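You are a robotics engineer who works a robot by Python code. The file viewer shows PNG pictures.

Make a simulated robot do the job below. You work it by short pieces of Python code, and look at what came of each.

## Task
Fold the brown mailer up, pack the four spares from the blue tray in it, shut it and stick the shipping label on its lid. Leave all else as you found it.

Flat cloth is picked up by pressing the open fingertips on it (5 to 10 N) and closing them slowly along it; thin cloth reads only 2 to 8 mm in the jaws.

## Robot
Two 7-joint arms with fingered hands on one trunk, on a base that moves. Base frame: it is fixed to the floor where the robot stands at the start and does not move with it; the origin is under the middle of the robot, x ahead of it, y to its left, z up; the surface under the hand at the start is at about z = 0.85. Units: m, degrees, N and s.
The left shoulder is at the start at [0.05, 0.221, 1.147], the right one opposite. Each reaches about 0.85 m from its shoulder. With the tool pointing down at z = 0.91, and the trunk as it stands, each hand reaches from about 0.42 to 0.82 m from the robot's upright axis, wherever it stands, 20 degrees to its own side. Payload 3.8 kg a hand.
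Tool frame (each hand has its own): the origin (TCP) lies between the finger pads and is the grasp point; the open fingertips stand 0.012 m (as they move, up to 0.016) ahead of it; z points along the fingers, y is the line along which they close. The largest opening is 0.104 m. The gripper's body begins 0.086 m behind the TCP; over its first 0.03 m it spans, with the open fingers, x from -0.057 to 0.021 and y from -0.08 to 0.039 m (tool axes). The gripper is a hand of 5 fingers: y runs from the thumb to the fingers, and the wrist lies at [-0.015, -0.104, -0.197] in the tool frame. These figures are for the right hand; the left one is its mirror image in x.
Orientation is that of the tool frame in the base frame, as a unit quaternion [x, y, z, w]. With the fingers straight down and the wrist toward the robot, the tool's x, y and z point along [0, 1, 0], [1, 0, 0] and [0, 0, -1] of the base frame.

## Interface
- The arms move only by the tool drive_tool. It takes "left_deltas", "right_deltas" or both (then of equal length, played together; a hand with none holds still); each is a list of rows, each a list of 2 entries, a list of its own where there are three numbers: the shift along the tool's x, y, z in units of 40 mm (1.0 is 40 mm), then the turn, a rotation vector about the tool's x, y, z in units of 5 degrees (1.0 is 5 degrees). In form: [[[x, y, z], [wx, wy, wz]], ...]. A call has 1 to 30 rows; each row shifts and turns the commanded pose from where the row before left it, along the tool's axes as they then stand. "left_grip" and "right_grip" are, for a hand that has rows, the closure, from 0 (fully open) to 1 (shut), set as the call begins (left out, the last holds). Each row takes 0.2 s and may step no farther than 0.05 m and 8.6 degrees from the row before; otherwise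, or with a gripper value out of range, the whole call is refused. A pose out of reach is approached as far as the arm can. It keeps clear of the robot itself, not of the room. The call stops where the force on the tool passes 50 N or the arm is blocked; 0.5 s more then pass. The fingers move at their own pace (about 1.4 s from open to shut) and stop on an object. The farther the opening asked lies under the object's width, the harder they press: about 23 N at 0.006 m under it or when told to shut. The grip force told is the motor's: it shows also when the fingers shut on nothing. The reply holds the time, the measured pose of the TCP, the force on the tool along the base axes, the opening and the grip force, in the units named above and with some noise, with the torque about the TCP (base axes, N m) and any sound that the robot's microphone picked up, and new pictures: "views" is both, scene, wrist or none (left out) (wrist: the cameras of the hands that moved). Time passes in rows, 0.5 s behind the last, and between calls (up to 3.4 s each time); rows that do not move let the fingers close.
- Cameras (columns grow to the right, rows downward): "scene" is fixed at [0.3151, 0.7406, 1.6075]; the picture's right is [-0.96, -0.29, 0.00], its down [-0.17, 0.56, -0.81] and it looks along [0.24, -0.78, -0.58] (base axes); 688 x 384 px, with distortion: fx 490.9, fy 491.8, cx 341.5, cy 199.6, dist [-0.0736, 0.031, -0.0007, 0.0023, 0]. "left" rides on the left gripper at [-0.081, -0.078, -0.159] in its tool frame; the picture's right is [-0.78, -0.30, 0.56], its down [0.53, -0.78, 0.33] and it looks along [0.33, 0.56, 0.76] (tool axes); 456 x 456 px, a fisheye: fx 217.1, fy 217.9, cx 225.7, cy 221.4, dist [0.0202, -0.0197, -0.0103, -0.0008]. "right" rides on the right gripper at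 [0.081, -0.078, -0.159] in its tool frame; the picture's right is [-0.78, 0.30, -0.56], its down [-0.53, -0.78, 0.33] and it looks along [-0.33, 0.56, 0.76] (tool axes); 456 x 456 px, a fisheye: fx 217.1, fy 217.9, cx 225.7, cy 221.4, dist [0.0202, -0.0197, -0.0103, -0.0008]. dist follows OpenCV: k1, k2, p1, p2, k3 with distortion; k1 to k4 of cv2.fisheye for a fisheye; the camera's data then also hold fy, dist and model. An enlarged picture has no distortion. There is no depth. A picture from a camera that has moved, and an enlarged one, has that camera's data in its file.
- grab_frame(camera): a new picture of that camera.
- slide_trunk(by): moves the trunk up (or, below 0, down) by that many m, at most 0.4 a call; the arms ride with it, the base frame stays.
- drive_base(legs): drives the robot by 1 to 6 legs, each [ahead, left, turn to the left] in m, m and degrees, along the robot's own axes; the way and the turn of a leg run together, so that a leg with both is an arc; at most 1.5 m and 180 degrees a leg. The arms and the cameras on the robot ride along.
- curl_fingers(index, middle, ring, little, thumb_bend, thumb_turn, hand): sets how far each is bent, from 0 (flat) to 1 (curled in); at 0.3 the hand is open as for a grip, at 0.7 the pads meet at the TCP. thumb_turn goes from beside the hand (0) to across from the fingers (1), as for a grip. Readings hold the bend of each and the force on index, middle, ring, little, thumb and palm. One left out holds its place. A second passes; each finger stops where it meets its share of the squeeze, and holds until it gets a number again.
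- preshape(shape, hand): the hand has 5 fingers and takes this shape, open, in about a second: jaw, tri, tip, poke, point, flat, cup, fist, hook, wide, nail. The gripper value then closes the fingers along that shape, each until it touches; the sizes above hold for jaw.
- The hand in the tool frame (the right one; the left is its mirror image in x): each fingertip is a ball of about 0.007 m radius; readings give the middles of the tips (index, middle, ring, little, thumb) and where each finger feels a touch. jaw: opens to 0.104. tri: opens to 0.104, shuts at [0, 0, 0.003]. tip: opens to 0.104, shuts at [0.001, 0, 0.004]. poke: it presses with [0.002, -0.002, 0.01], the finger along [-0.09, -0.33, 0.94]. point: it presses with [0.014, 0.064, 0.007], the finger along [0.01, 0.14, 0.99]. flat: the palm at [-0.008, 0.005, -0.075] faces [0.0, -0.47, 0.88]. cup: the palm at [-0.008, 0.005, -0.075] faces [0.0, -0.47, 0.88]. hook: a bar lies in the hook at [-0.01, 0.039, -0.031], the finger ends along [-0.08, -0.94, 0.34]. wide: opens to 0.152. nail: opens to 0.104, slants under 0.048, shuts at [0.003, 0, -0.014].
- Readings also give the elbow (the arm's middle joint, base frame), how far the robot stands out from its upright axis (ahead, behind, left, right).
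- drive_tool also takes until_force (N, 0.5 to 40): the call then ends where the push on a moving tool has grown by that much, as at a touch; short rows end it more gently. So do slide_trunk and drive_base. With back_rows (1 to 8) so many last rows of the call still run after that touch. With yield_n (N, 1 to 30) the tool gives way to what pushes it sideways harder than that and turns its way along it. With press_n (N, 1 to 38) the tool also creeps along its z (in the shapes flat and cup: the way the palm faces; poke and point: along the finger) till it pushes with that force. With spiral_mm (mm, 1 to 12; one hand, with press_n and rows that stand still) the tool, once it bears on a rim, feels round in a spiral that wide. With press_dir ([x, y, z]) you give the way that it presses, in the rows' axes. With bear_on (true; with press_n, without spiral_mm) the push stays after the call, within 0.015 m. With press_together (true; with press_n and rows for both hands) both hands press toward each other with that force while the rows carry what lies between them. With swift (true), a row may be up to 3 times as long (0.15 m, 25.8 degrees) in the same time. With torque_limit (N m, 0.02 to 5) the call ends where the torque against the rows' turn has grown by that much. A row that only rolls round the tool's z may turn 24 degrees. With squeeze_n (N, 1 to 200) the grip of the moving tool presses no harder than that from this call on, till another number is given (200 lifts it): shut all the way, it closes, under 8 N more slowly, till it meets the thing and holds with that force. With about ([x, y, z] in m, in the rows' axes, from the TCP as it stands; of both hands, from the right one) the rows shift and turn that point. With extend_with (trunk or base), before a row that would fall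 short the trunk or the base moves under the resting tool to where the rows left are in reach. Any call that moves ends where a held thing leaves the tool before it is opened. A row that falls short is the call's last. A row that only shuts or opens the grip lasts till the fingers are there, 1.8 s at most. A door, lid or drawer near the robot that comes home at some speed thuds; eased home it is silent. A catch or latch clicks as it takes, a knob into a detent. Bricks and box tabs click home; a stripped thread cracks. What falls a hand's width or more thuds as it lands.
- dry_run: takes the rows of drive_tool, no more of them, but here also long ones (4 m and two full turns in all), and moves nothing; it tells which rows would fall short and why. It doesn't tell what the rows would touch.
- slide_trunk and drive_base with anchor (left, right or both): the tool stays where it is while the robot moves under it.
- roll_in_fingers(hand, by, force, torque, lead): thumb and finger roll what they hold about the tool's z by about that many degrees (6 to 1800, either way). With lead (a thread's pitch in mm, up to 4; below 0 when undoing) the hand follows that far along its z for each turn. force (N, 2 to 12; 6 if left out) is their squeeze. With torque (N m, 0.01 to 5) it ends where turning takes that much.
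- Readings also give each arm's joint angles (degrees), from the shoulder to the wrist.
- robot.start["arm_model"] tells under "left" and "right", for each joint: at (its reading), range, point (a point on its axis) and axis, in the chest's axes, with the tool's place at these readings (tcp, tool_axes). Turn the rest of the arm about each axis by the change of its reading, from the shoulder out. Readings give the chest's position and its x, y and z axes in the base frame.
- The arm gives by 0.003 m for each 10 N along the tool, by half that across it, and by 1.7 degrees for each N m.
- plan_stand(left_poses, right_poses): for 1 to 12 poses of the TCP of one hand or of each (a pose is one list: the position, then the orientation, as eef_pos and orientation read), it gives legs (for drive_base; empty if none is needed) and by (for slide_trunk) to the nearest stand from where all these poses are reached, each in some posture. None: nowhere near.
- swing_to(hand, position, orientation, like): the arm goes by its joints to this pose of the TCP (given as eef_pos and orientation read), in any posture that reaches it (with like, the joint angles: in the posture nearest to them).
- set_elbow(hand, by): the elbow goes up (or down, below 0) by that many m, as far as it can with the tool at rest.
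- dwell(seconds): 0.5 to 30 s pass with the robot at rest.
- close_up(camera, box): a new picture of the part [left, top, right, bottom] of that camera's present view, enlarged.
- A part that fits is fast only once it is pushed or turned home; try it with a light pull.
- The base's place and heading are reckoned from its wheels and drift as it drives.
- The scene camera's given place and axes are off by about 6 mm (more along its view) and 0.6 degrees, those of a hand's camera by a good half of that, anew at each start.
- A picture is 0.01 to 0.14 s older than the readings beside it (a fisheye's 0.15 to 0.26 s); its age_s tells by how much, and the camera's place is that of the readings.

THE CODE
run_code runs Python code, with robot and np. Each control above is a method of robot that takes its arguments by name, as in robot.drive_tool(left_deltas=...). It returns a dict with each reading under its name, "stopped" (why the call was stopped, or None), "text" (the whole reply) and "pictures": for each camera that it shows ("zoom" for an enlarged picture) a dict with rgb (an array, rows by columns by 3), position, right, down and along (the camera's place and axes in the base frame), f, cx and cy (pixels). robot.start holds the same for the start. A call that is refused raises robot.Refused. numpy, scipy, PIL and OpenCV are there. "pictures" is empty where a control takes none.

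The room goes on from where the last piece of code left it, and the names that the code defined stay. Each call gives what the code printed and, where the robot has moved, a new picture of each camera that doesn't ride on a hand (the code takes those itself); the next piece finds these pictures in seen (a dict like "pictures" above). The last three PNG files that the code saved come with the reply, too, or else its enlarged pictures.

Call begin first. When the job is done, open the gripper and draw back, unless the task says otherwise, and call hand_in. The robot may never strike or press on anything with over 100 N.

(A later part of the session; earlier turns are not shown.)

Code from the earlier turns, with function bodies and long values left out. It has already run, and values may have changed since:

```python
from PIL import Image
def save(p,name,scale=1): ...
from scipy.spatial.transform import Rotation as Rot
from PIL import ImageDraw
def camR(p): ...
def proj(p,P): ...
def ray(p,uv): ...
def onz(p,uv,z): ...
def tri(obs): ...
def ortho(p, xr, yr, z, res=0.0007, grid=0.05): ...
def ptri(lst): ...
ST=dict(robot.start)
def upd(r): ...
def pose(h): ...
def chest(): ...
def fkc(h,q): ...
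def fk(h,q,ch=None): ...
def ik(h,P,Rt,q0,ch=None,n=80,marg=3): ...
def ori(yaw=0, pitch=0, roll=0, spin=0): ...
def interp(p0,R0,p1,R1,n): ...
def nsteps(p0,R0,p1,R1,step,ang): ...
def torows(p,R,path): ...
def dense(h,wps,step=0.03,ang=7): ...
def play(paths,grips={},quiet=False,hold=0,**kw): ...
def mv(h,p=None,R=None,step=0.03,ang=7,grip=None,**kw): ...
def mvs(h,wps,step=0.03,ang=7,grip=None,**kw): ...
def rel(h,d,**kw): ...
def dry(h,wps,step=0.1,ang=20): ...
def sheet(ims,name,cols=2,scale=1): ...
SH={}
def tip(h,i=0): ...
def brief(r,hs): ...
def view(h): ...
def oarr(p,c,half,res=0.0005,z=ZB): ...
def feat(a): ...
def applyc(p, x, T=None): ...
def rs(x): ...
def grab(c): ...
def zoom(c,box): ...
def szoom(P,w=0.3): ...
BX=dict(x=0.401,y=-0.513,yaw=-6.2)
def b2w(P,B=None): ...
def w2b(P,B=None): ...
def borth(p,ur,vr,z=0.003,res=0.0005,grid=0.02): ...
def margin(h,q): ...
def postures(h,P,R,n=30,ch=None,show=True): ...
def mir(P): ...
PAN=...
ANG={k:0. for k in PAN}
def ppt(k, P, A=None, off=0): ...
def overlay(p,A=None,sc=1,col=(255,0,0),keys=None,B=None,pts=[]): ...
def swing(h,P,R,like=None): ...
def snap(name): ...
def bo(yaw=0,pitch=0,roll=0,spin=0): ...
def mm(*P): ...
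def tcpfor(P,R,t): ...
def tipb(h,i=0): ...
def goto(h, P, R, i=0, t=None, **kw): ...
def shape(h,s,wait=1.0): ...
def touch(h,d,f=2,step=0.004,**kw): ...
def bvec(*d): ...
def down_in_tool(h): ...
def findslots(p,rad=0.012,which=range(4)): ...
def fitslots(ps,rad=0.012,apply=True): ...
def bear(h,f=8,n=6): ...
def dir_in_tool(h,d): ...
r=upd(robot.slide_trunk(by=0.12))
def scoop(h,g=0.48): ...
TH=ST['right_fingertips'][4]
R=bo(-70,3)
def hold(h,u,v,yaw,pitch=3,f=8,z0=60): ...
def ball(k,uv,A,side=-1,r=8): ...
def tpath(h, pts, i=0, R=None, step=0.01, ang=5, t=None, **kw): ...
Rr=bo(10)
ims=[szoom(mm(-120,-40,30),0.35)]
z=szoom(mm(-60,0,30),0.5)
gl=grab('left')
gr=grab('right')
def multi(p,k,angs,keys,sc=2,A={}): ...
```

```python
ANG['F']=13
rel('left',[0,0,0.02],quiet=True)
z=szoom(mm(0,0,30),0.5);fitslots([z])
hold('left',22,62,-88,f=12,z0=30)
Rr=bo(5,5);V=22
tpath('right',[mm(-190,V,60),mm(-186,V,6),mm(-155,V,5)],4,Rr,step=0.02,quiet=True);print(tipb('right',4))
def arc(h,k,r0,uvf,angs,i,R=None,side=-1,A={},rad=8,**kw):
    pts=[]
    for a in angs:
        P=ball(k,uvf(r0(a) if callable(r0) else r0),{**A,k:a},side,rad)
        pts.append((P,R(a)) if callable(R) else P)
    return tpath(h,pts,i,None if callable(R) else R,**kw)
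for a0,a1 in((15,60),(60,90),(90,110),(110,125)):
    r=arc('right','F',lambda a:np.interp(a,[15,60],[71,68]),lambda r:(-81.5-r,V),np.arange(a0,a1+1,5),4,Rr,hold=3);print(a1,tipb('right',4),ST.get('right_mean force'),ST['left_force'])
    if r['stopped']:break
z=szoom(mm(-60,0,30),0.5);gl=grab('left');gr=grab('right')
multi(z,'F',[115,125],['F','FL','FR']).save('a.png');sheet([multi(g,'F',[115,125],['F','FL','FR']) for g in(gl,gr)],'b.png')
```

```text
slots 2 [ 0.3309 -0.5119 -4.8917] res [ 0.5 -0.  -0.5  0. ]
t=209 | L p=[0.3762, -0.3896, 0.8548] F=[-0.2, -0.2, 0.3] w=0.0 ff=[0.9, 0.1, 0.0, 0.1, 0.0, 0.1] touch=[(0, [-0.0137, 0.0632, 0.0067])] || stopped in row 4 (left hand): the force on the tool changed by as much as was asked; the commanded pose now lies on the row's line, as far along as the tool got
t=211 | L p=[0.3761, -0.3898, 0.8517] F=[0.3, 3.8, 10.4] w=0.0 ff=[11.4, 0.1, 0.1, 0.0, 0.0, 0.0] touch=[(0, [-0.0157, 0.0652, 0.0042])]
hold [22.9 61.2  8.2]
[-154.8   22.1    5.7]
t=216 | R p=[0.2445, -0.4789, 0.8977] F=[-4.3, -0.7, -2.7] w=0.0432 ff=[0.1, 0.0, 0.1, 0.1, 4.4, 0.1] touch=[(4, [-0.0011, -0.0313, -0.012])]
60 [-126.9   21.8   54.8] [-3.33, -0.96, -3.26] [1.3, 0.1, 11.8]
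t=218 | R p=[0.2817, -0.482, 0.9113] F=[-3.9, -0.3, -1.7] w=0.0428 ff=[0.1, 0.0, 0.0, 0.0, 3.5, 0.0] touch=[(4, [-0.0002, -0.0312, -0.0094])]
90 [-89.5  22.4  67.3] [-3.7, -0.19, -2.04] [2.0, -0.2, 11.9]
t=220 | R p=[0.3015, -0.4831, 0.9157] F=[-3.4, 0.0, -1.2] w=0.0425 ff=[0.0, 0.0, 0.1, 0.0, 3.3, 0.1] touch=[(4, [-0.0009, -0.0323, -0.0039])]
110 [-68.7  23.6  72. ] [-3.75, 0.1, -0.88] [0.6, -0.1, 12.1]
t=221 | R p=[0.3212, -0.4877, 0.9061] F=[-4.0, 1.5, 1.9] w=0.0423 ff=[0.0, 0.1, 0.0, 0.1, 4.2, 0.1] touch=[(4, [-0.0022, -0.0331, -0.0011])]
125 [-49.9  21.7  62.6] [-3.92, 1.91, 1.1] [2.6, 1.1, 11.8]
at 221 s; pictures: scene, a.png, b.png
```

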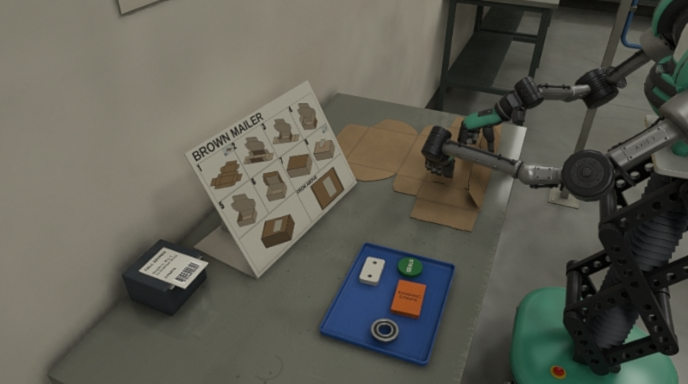

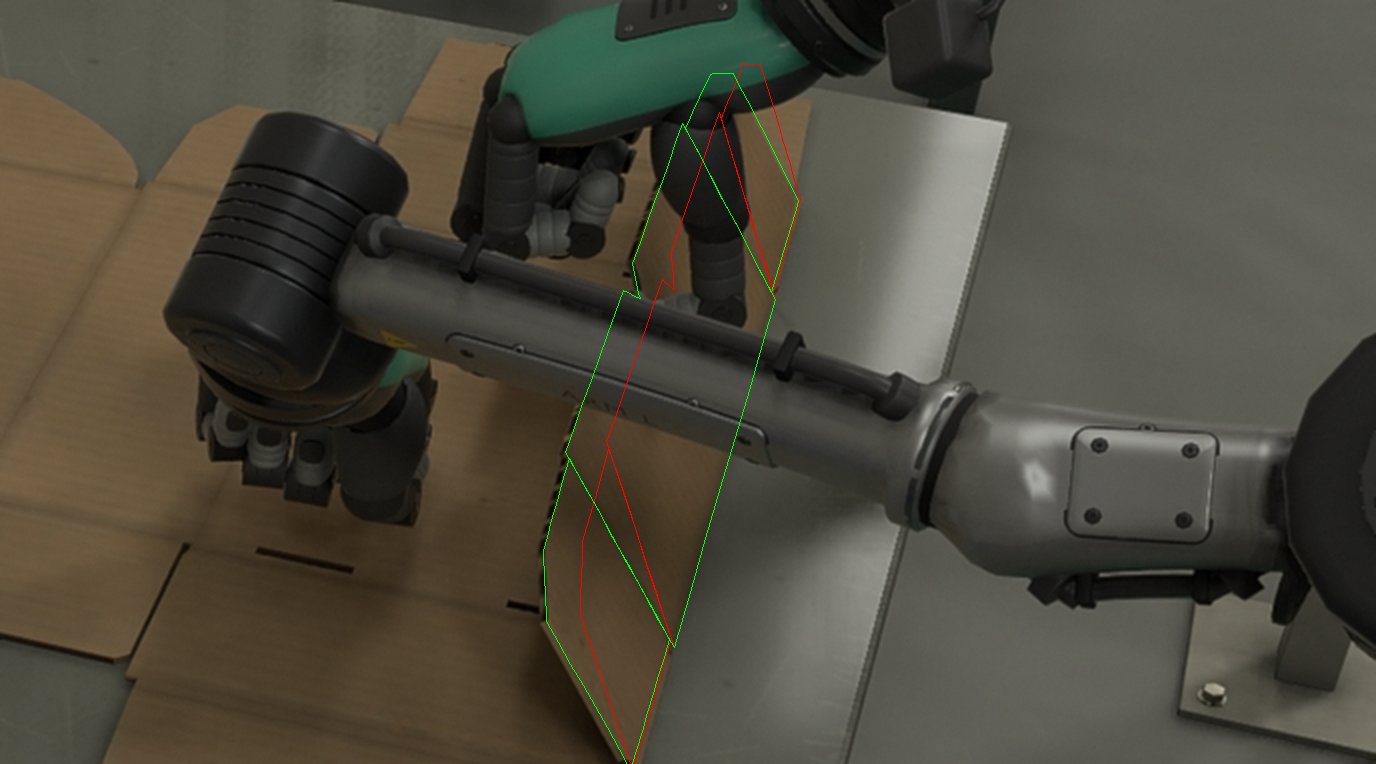

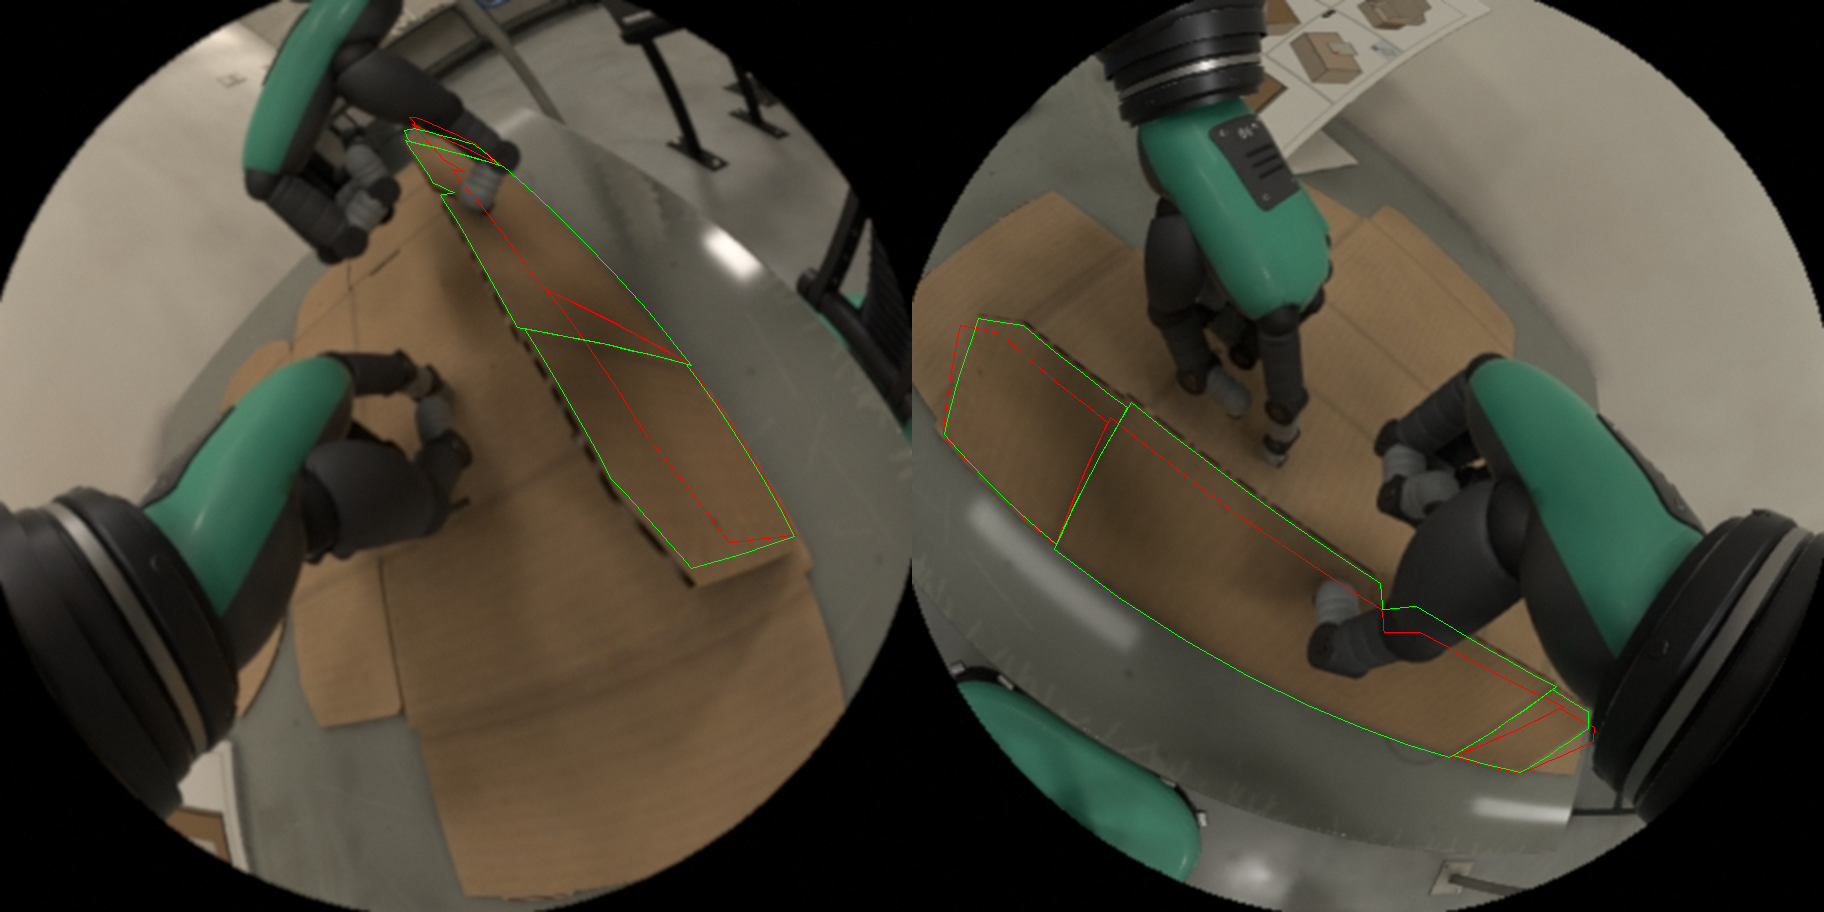

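```python
arc('right','F',68,lambda r:(-81.5-r,V),np.arange(120,69,-10),4,Rr)
tpath('right',[mm(-135,V,90)],4,Rr,quiet=True)
def look(k=None,angs=[],keys=None,c=(-30,0,30),w=0.55,A={}):
    global z,gl,gr
    z=szoom(mm(*c),w);gl=grab('left');gr=grab('right')
    if k: multi(z,k,angs,keys,A=A).save('a.png');sheet([multi(g,k,angs,keys,A=A) for g in(gl,gr)],'b.png')
    else: overlay(z,A,sc=2,keys=keys).save('a.png');sheet([overlay(g,A,sc=2,keys=keys) for g in(gl,gr)],'b.png')
look('F',[80,90,100],['F','FL','FR'])
```

```text
t=224 | R p=[0.2572, -0.4813, 0.9043] F=[-0.4, 0.1, 0.6] w=0.041 ff=[0.0, 0.0, 0.0, 0.0, 0.0, 0.0]
at 225 s; pictures: scene, a.png, b.png
```

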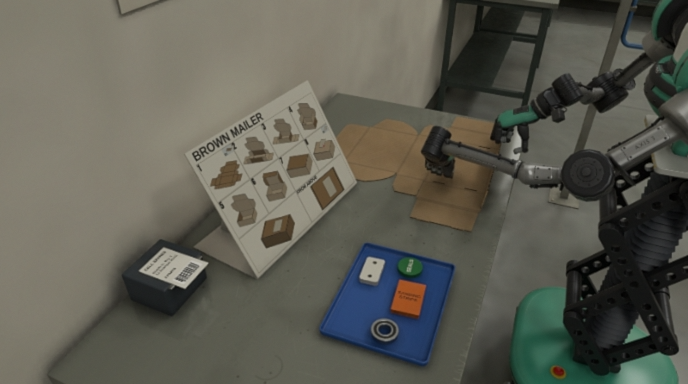

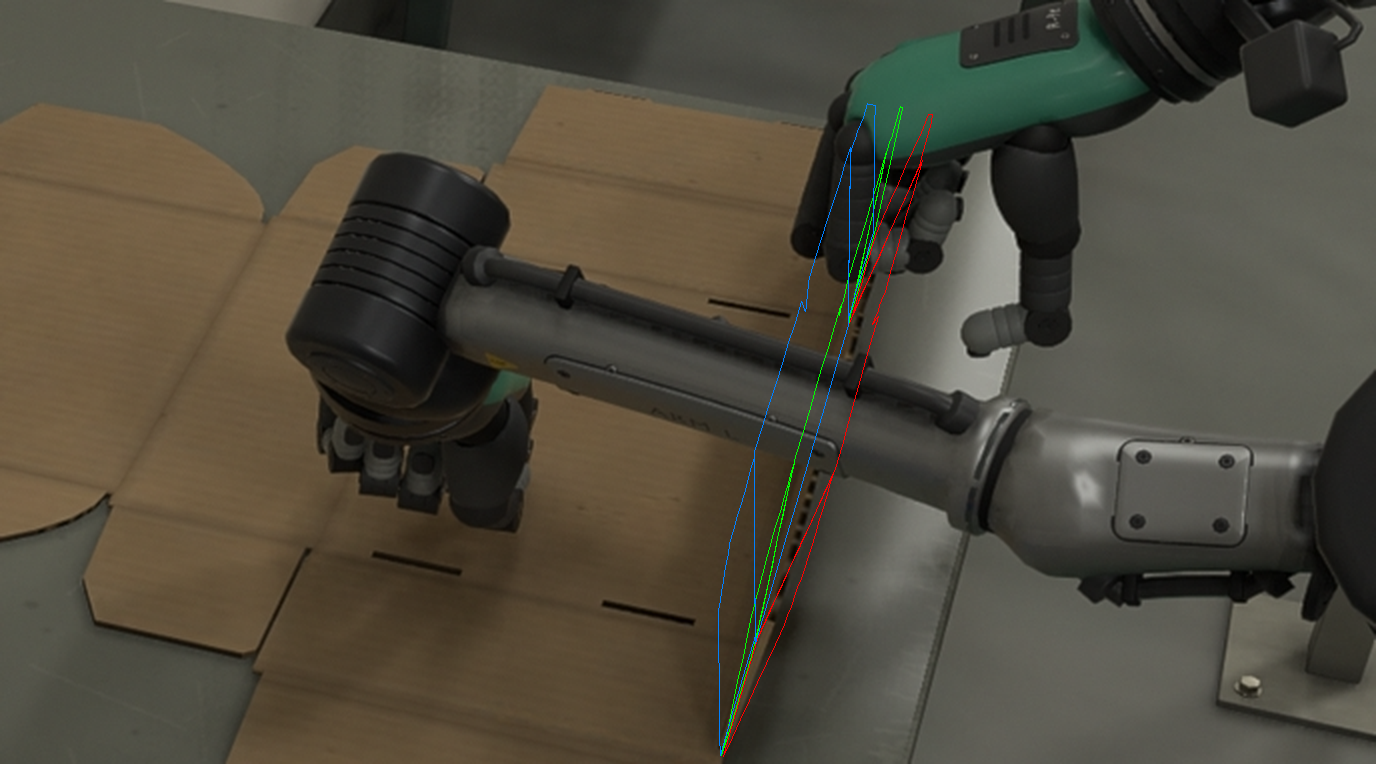

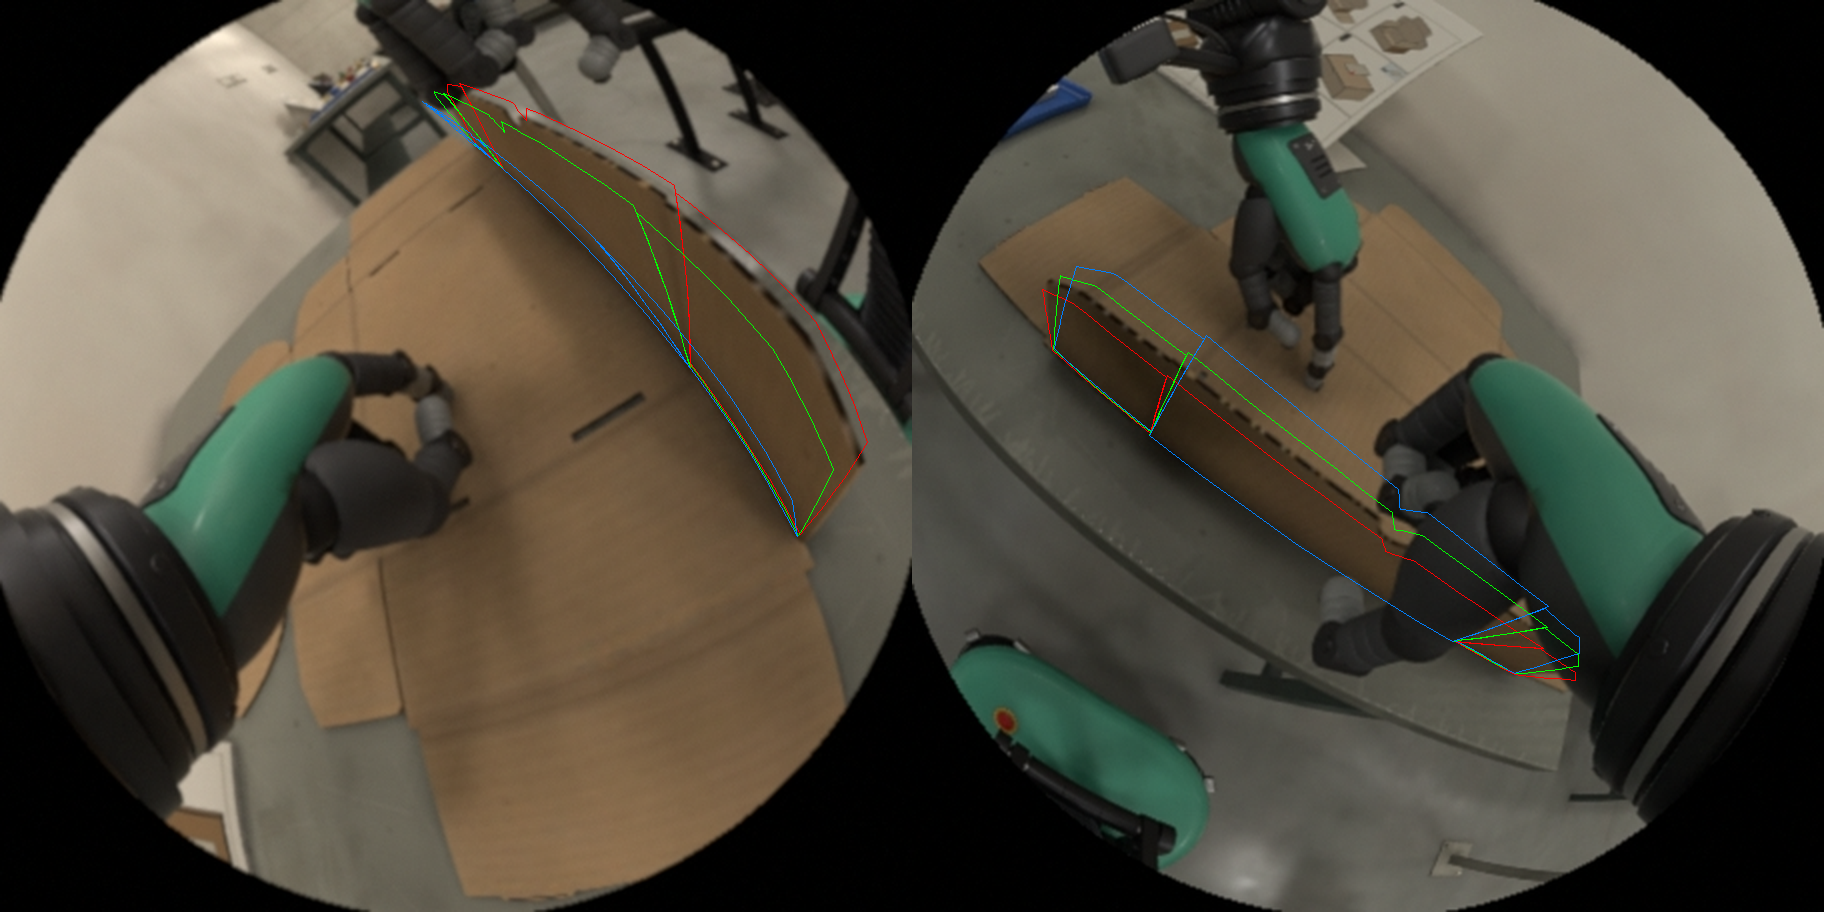

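```python
g0=grab('left');upd(robot.dwell(seconds=12));g1=grab('left')
arc('right','F',68,lambda r:(-81.5-r,V),list(np.arange(70,126,5))+[128,131],4,Rr,hold=5);print(tipb('right',4),ST.get('right_mean force'))
arc('right','F',68,lambda r:(-81.5-r,V),np.arange(125,69,-10),4,Rr,quiet=True)
tpath('right',[mm(-135,V,90)],4,Rr,quiet=True);g2=grab('left')
sheet([multi(g,'F',[80,90],['F','FL'],sc=3).crop((700,100,1368,900)) for g in(g0,g1,g2)],'c.png',3)
```

```text
t=242 | R p=[0.3237, -0.4851, 0.9023] F=[-4.1, -0.4, 0.7] w=0.0423 ff=[0.1, 0.1, 0.1, 0.1, 4.1, 0.1] touch=[(4, [-0.0024, -0.0338, -0.0013])]
[-46.4  23.3  58.6] [-4.26, 0.09, 1.51]
at 246 s; pictures: scene
```

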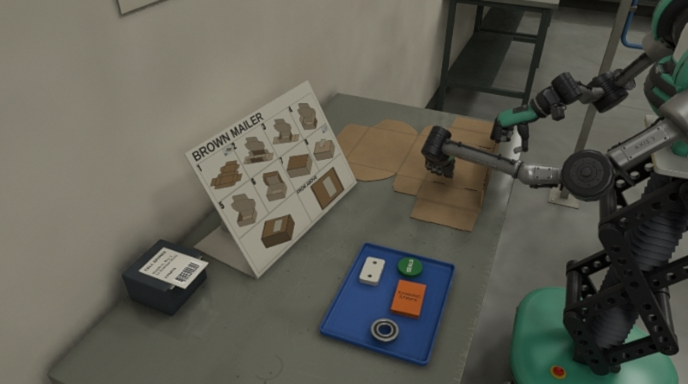

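View /workdir/runs/start0/c.png

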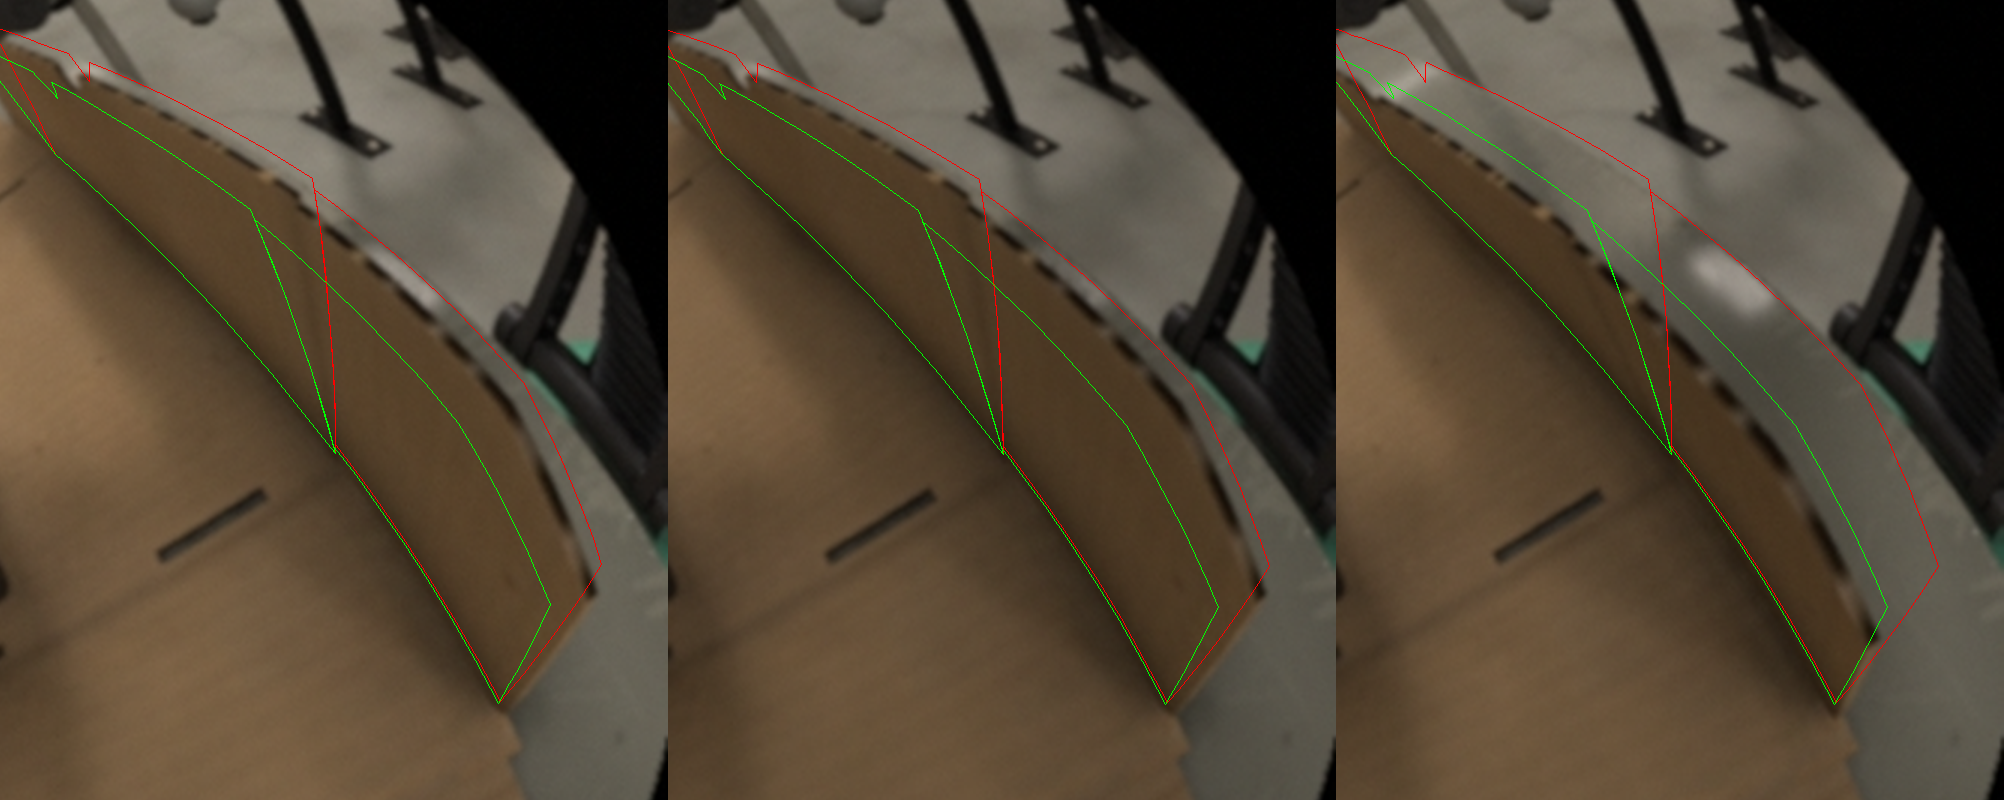

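```python
ANG['F']=93
def sheet(ims,name,cols=2,scale=1):
    ims=[i['rgb'] if isinstance(i,dict) else np.array(i) for i in ims]
    h=max(i.shape[0] for i in ims);w=max(i.shape[1] for i in ims);rows=-(-len(ims)//cols)
    o=np.zeros((rows*h,cols*w,3),np.uint8)
    for k,i in enumerate(ims):o[k//cols*h:k//cols*h+i.shape[0],k%cols*w:k%cols*w+i.shape[1]]=i
    im=Image.fromarray(o);scale=min(scale,1830/im.width,1830/im.height)
    if scale!=1:im=im.resize((int(im.width*scale),int(im.height*scale)),Image.LANCZOS)
    im.save(name)
rel('left',[0,0,0.13],quiet=True);rel('right',[0,0,0.07],quiet=True)
mv('left',mm(-20,260,150),bo(-20,0),quiet=True)
mv('right',mm(20,-40,170),bo(-8,0,25),quiet=True)
ims=[]
for s in('hook','flat','jaw'):
    shape('right',s,2);p,R=pose('right');zz=szoom(p+R.apply([0,0.01,-0.045]),0.28);SH['R'+s]=(zz,p,R,ST['right_fingertips']);print(s,ST['right_fingertips'],ST['right_bend'])
    im=Image.fromarray(zz['rgb']);d=ImageDraw.Draw(im)
    for yy in np.arange(-0.06,0.121,0.02):
        for z_ in np.arange(-0.12,0.021,0.02):
            u,v=proj(zz,p+R.apply([0,yy,z_]));d.ellipse([u-1,v-1,u+1,v+1],fill=(255,0,0) if abs(yy)<1e-6 or abs(z_)<1e-6 else (0,255,255))
    ims+=[im,Image.fromarray(grab('right')['rgb'][60:442])]
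sheet(ims,'a.png',2,1.3)
fitslots([szoom(mm(0,0,0),0.6),grab('left'),grab('right')])
```

```text
!! off by 0.0080 m 0.0 deg [48.9, 25.4, -32.5, 74.1, 77.5, -87.4, -62.1]
hook [[0.0088, 0.0333, -0.0164], [-0.011, 0.0371, -0.0101], [-0.0284, 0.0328, -0.0146], [-0.0469, 0.0211, -0.0305], [0.0491, 0.0501, -0.0426]] [0.6, 0.52, 0.57, 0.67, 0.76, 0.13]
flat [[0.0118, 0.0959, -0.0249], [-0.0115, 0.1064, -0.0193], [-0.0334, 0.0973, -0.0242], [-0.0551, 0.0758, -0.0353], [0.0396, 0.0568, -0.0471]] [0.01, 0.0, 0.01, 0.0, 0.32, 0.0]
jaw [[0.0052, 0.0593, 0.0025], [-0.0111, 0.0594, 0.0036], [-0.027, 0.0592, 0.0006], [-0.0426, 0.0563, -0.0197], [-0.0001, -0.06, 0.0023]] [0.31, 0.3, 0.3, 0.31, 0.33, 0.97]
slots 5 [ 0.3328 -0.5112 -4.4174] res [ 0.   1.7 -0.   1.5  0.1 -3.3  0.3  0.2 -0.4 -3.2]
at 265 s; pictures: scene, a.png
```

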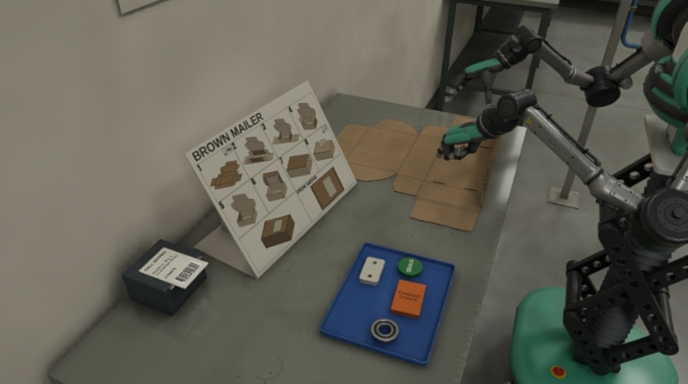

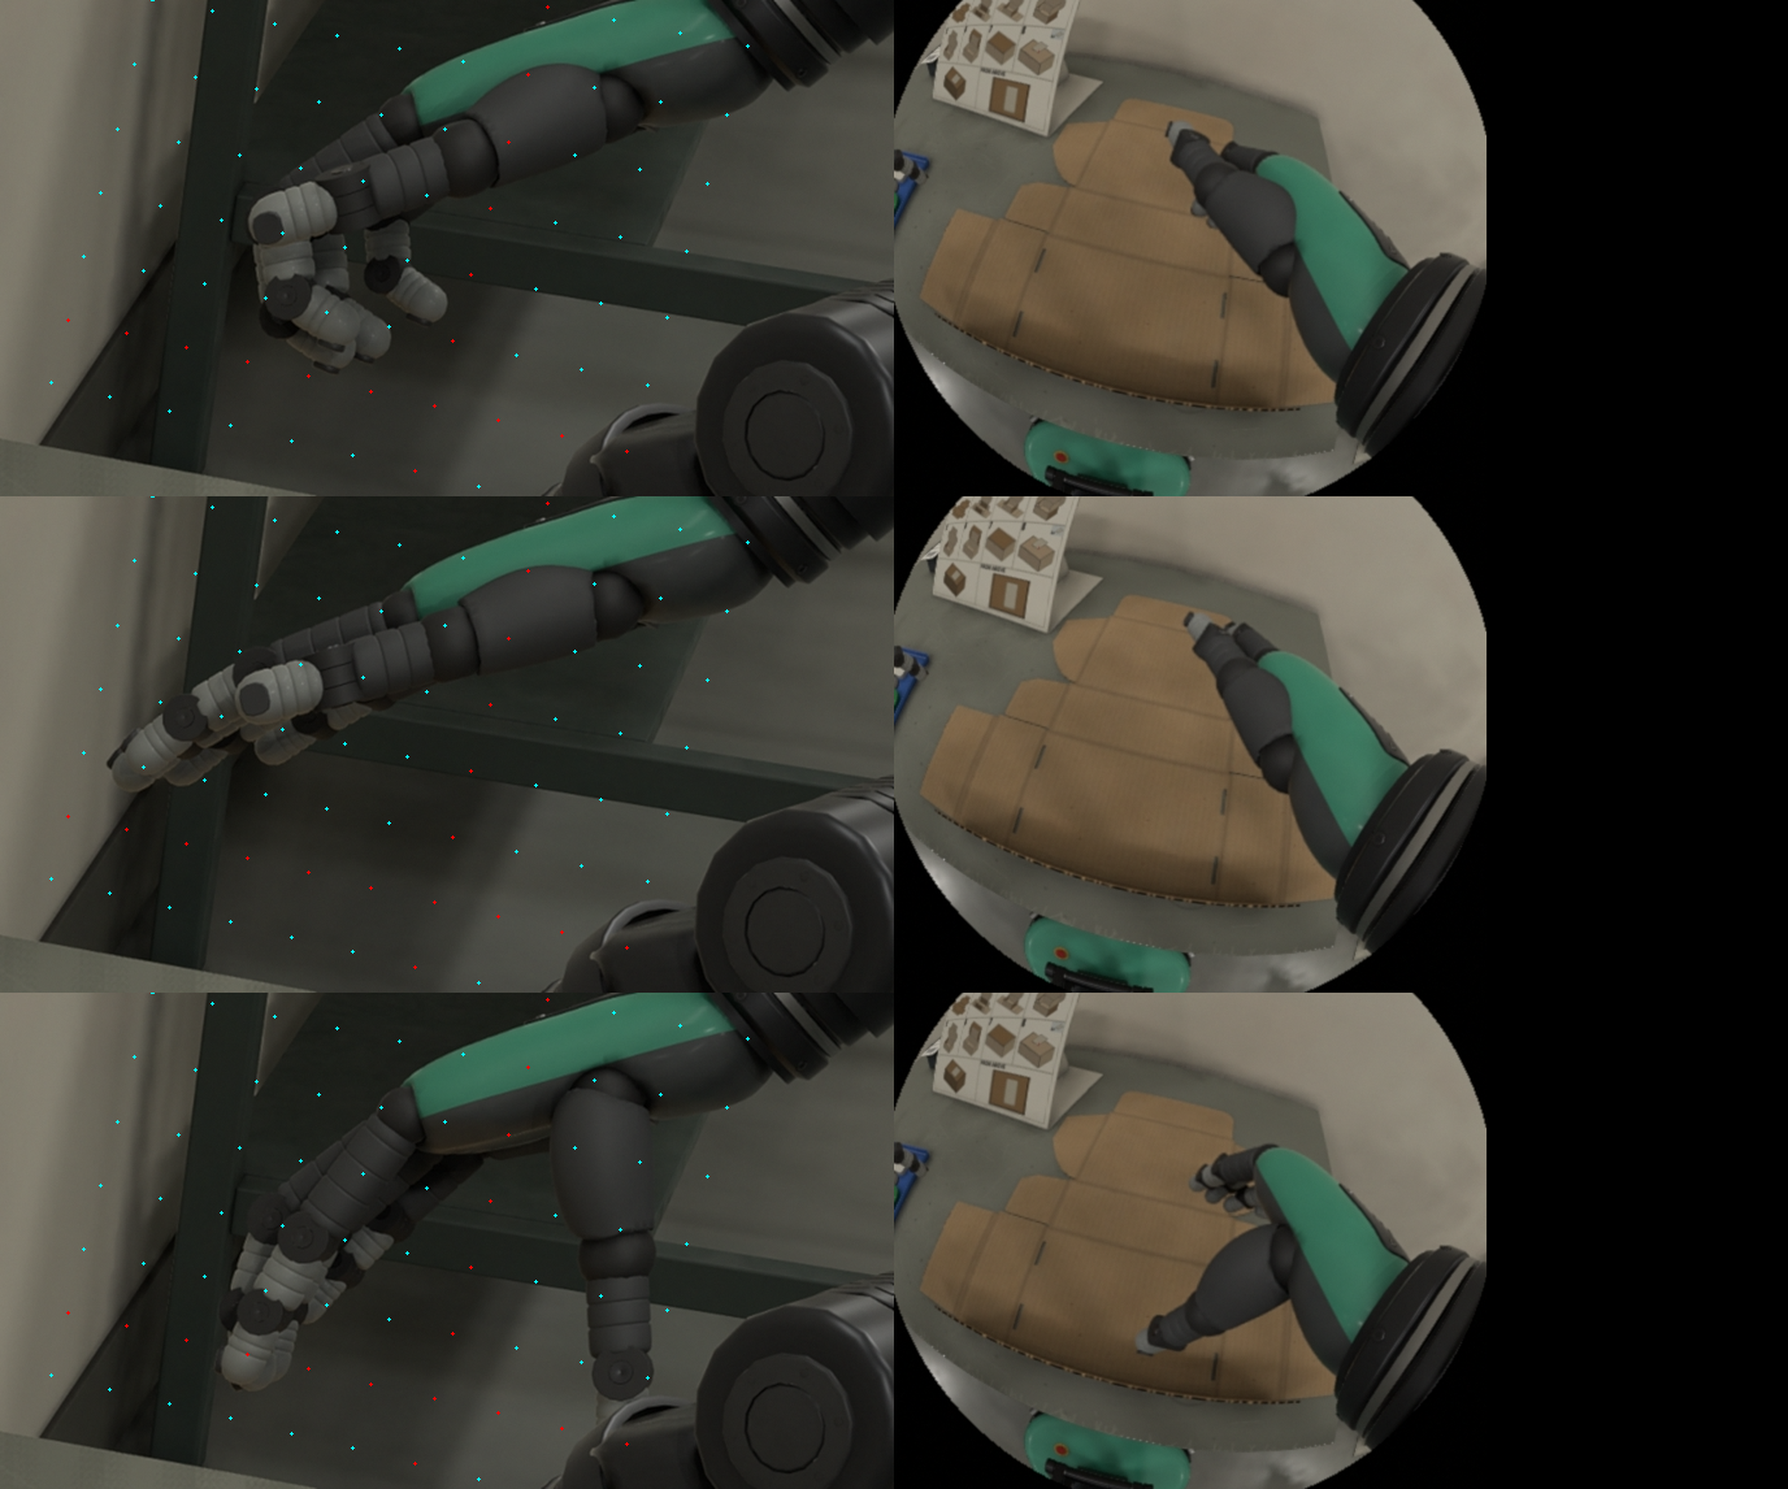

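```python
def chest_at(zc,back=0,left=0):
    x,y,hd=ST['robot x, y, heading'];f=np.interp(zc,[1.0,1.152,1.269,1.4],[0.06,0.0105,-0.018,-0.025]);pt=np.interp(zc,[1.0,1.152,1.269,1.4],[17,8.1,2.2,0])
    Rz=Rot.from_euler('z',hd,degrees=True)
    return np.array([x,y,zc])+Rz.apply([f-back,left,0]),(Rz*Rot.from_euler('y',pt,degrees=True)).as_matrix()
def evalpath(h,path,q0=None,ch=None,show=True):
    q=np.array(ST[h+'_joint angles'] if q0 is None else q0,float);out=[]
    for P,R in path:
        q,e=ik(h,P,R,q,ch);out.append((e,margin(h,q).min(),q.copy()))
    if show:print('  maxerr %.3f minmargin %.0f'%(max(o[0] for o in out),min(o[1] for o in out)),'first',out[0][2].round(),'last',out[-1][2].round(),'err',np.round([o[0] for o in out],3) if max(o[0] for o in out)>0.002 else '')
    return out
HK=np.array([0.0088,0.0333,-0.0164])
B0=dict(BX)
for pull in(30,55,85):
  for zc in(1.15,1.21,1.27):
    BX.update(B0);d=bvec(-pull,0,0);BX['x']+=d[0];BX['y']+=d[1];print(pull,zc)
    path=[]
    for a in range(0,91,15):
        R=bo(np.interp(a,[0,90],[15,25]),np.interp(a,[0,15,90],[0,5,60]));P=ball('WR',(298,-135),{'B':a,'lid':a/6})
        if a==0:P=mm(335,-135,12)
        path.append((tcpfor(P,R,HK),R))
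    evalpath('right',path,ch=chest_at(zc))
    R=bo(0);evalpath('left',[(mm(-81,-100,z_),R) for z_ in(130,65)],[30,33,-36,100,40,-70,20],ch=chest_at(zc))
BX.update(B0)
```

```text
30 1.15
  maxerr 0.020 minmargin 12 first [ 82.   4. -42.  17.  47. -49. -10.] last [  5.  45.  -7. 132.  14. -18.  31.] err [0.02 0.   0.   0.   0.   0.   0.  ]
  maxerr 0.000 minmargin 3 first [  87.    5.  -77.  112.   45. -112.   93.] last [  82.    7.  -84.  112.   39. -106.   95.] err 
30 1.21
  maxerr 0.040 minmargin 19 first [ 73.   7. -56.  21.  56. -40.  -6.] last [  1.  43. -13. 124.  -6.  -8.  46.] err [0.04 0.   0.   0.   0.   0.   0.  ]
  maxerr 0.000 minmargin 3 first [  28.  -16.  -51.  110.  -23. -112.   41.] last [  22.  -11.  -53.  108.  -23. -103.   45.] err 
30 1.27
  maxerr 0.073 minmargin 9 first [ 67.   8. -72.  21.  68. -31.  -3.] last [ -2.  36. -15. 113. -19.   1.  52.] err [0.073 0.011 0.    0.    0.    0.    0.   ]
  maxerr 0.000 minmargin 9 first [  36.   -1.  -61.  106.   -4. -106.   61.] last [ 32.   2. -65. 101.  -6. -97.  64.] err 
55 1.15
  maxerr 0.000 minmargin 7 first [ 76.   7. -34.  29.  38. -55.  -7.] last [ -2.  38.  -1. 137.  26. -20.  15.] err 
  maxerr 0.000 minmargin 3 first [  90.    5.  -79.  116.   49. -112.   99.] last [  86.    7.  -87.  116.   43. -106.  101.] err 
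55 1.21
  maxerr 0.019 minmargin 16 first [ 73.   6. -52.  19.  55. -42.  -9.] last [ -5.  43.  -9. 128.  -8.  -8.  47.] err [0.019 0.    0.    0.    0.    0.    0.   ]
  maxerr 0.000 minmargin 3 first [  21.  -19.  -52.  114.  -31. -112.   37.] last [  15.  -13.  -53.  111.  -30. -103.   42.] err 
55 1.27
  maxerr 0.050 minmargin 19 first [ 66.   8. -69.  21.  66. -32.  -4.] last [ -8.  35. -12. 118. -27.   1.  58.] err [0.05 0.   0.   0.   0.   0.   0.  ]
  maxerr 0.000 minmargin 7 first [  34.   -1.  -63.  110.   -5. -108.   62.] last [ 30.   2. -67. 105.  -8. -99.  66.] err 
85 1.15
  maxerr 0.006 minmargin 3 first [ 66.  14. -35.  51.  36. -62.   1.] last [ -9.  40.   2. 141.  25. -17.  17.] err [0.    0.    0.    0.    0.    0.    0.006]
  maxerr 0.000 minmargin 4 first [  95.    4.  -83.  119.   55. -111.  107.] last [  91.    5.  -92.  119.   48. -106.  110.] err 
85 1.21
  maxerr 0.000 minmargin 10 first [ 66.   8. -36.  31.  38. -50.  -7.] last [-14.  38.  -3. 134.  17.  -8.  18.] err 
  maxerr 0.001 minmargin 3 first [  14.  -20.  -56.  118.  -37. -112.   35.] last [   9.  -14.  -56.  115.  -36. -103.   41.] err 
85 1.27
  maxerr 0.024 minmargin 18 first [ 66.   7. -64.  20.  64. -35.  -7.] last [-16.  34.  -8. 123. -34.   2.  63.] err [0.024 0.    0.    0.    0.    0.    0.   ]
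  maxerr 0.000 minmargin 4 first [  31.   -1.  -66.  114.   -8. -111.   64.] last [  27.    3.  -69.  109.  -10. -102.   67.] err
at 265 s; pictures: none, as the robot has not moved
```

```python
mv('right',mm(60,-260,150),bo(15,0),quiet=True)
r=upd(robot.slide_trunk(by=-0.11,anchor='both'));brief(r,['left','right']);print(ST['chest position'])
shape('right','hook',0);shape('left','jaw',0)
Rl=bo(0,0,-30)
mv('left',mm(-78,-55,150),Rl,grip=0.45);print(ST['left_joint angles'])
z=szoom(mm(0,0,0),0.6);fitslots([z,grab('left'),grab('right')])
mv('left',ball('F',(-81.5-62,-85),{},0),Rl,step=0.012,until_force=4);print(ST['left_joint angles'])
look(keys=['F','FL','FR','base'],c=(-40,-30,40),w=0.45)
```

```text
t=271 | L p=[0.3337, -0.2488, 1.0015] F=[-0.3, -0.9, 0.0] w=0.0004 ff=[0.0, 0.0, 0.0, 0.0, 0.0, 0.0] | R p=[0.3725, -0.7746, 1.0022] F=[0.5, 0.0, -0.1] w=0.0957 ff=[0.0, 0.0, 0.0, 0.1, 0.0, 0.1]
[-0.1575, -0.4644, 1.1566]
t=277 | L p=[0.2493, -0.5613, 0.9983] F=[-0.1, -0.5, 0.0] w=0.0567 ff=[0.0, 0.1, 0.0, 0.0, 0.0, 0.1]
[45.9, 15.7, -43.4, 129.9, 24.9, -98.4, 73.8]
slots 7 [ 0.3321 -0.5118 -4.7348] res [ 0.1  0.6 -0.4  1.1 -0.3  0.6  0.3  1.   1.6 -1.  -0.2 -2.9 -0.4 -1.4]
t=281 | L p=[0.2509, -0.5888, 0.9124] F=[-0.6, -0.2, -0.1] w=0.0567 ff=[0.1, 0.1, 0.1, 0.0, 0.1, 0.0]
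  !! off by 0.0041 m 0.2 deg [37.7, 17.1, -51.5, 124.4, 14.6, -85.4, 74.8]
[37.7, 17.1, -51.5, 124.4, 14.6, -85.4, 74.8]
at 281 s; pictures: scene, a.png, b.png
```

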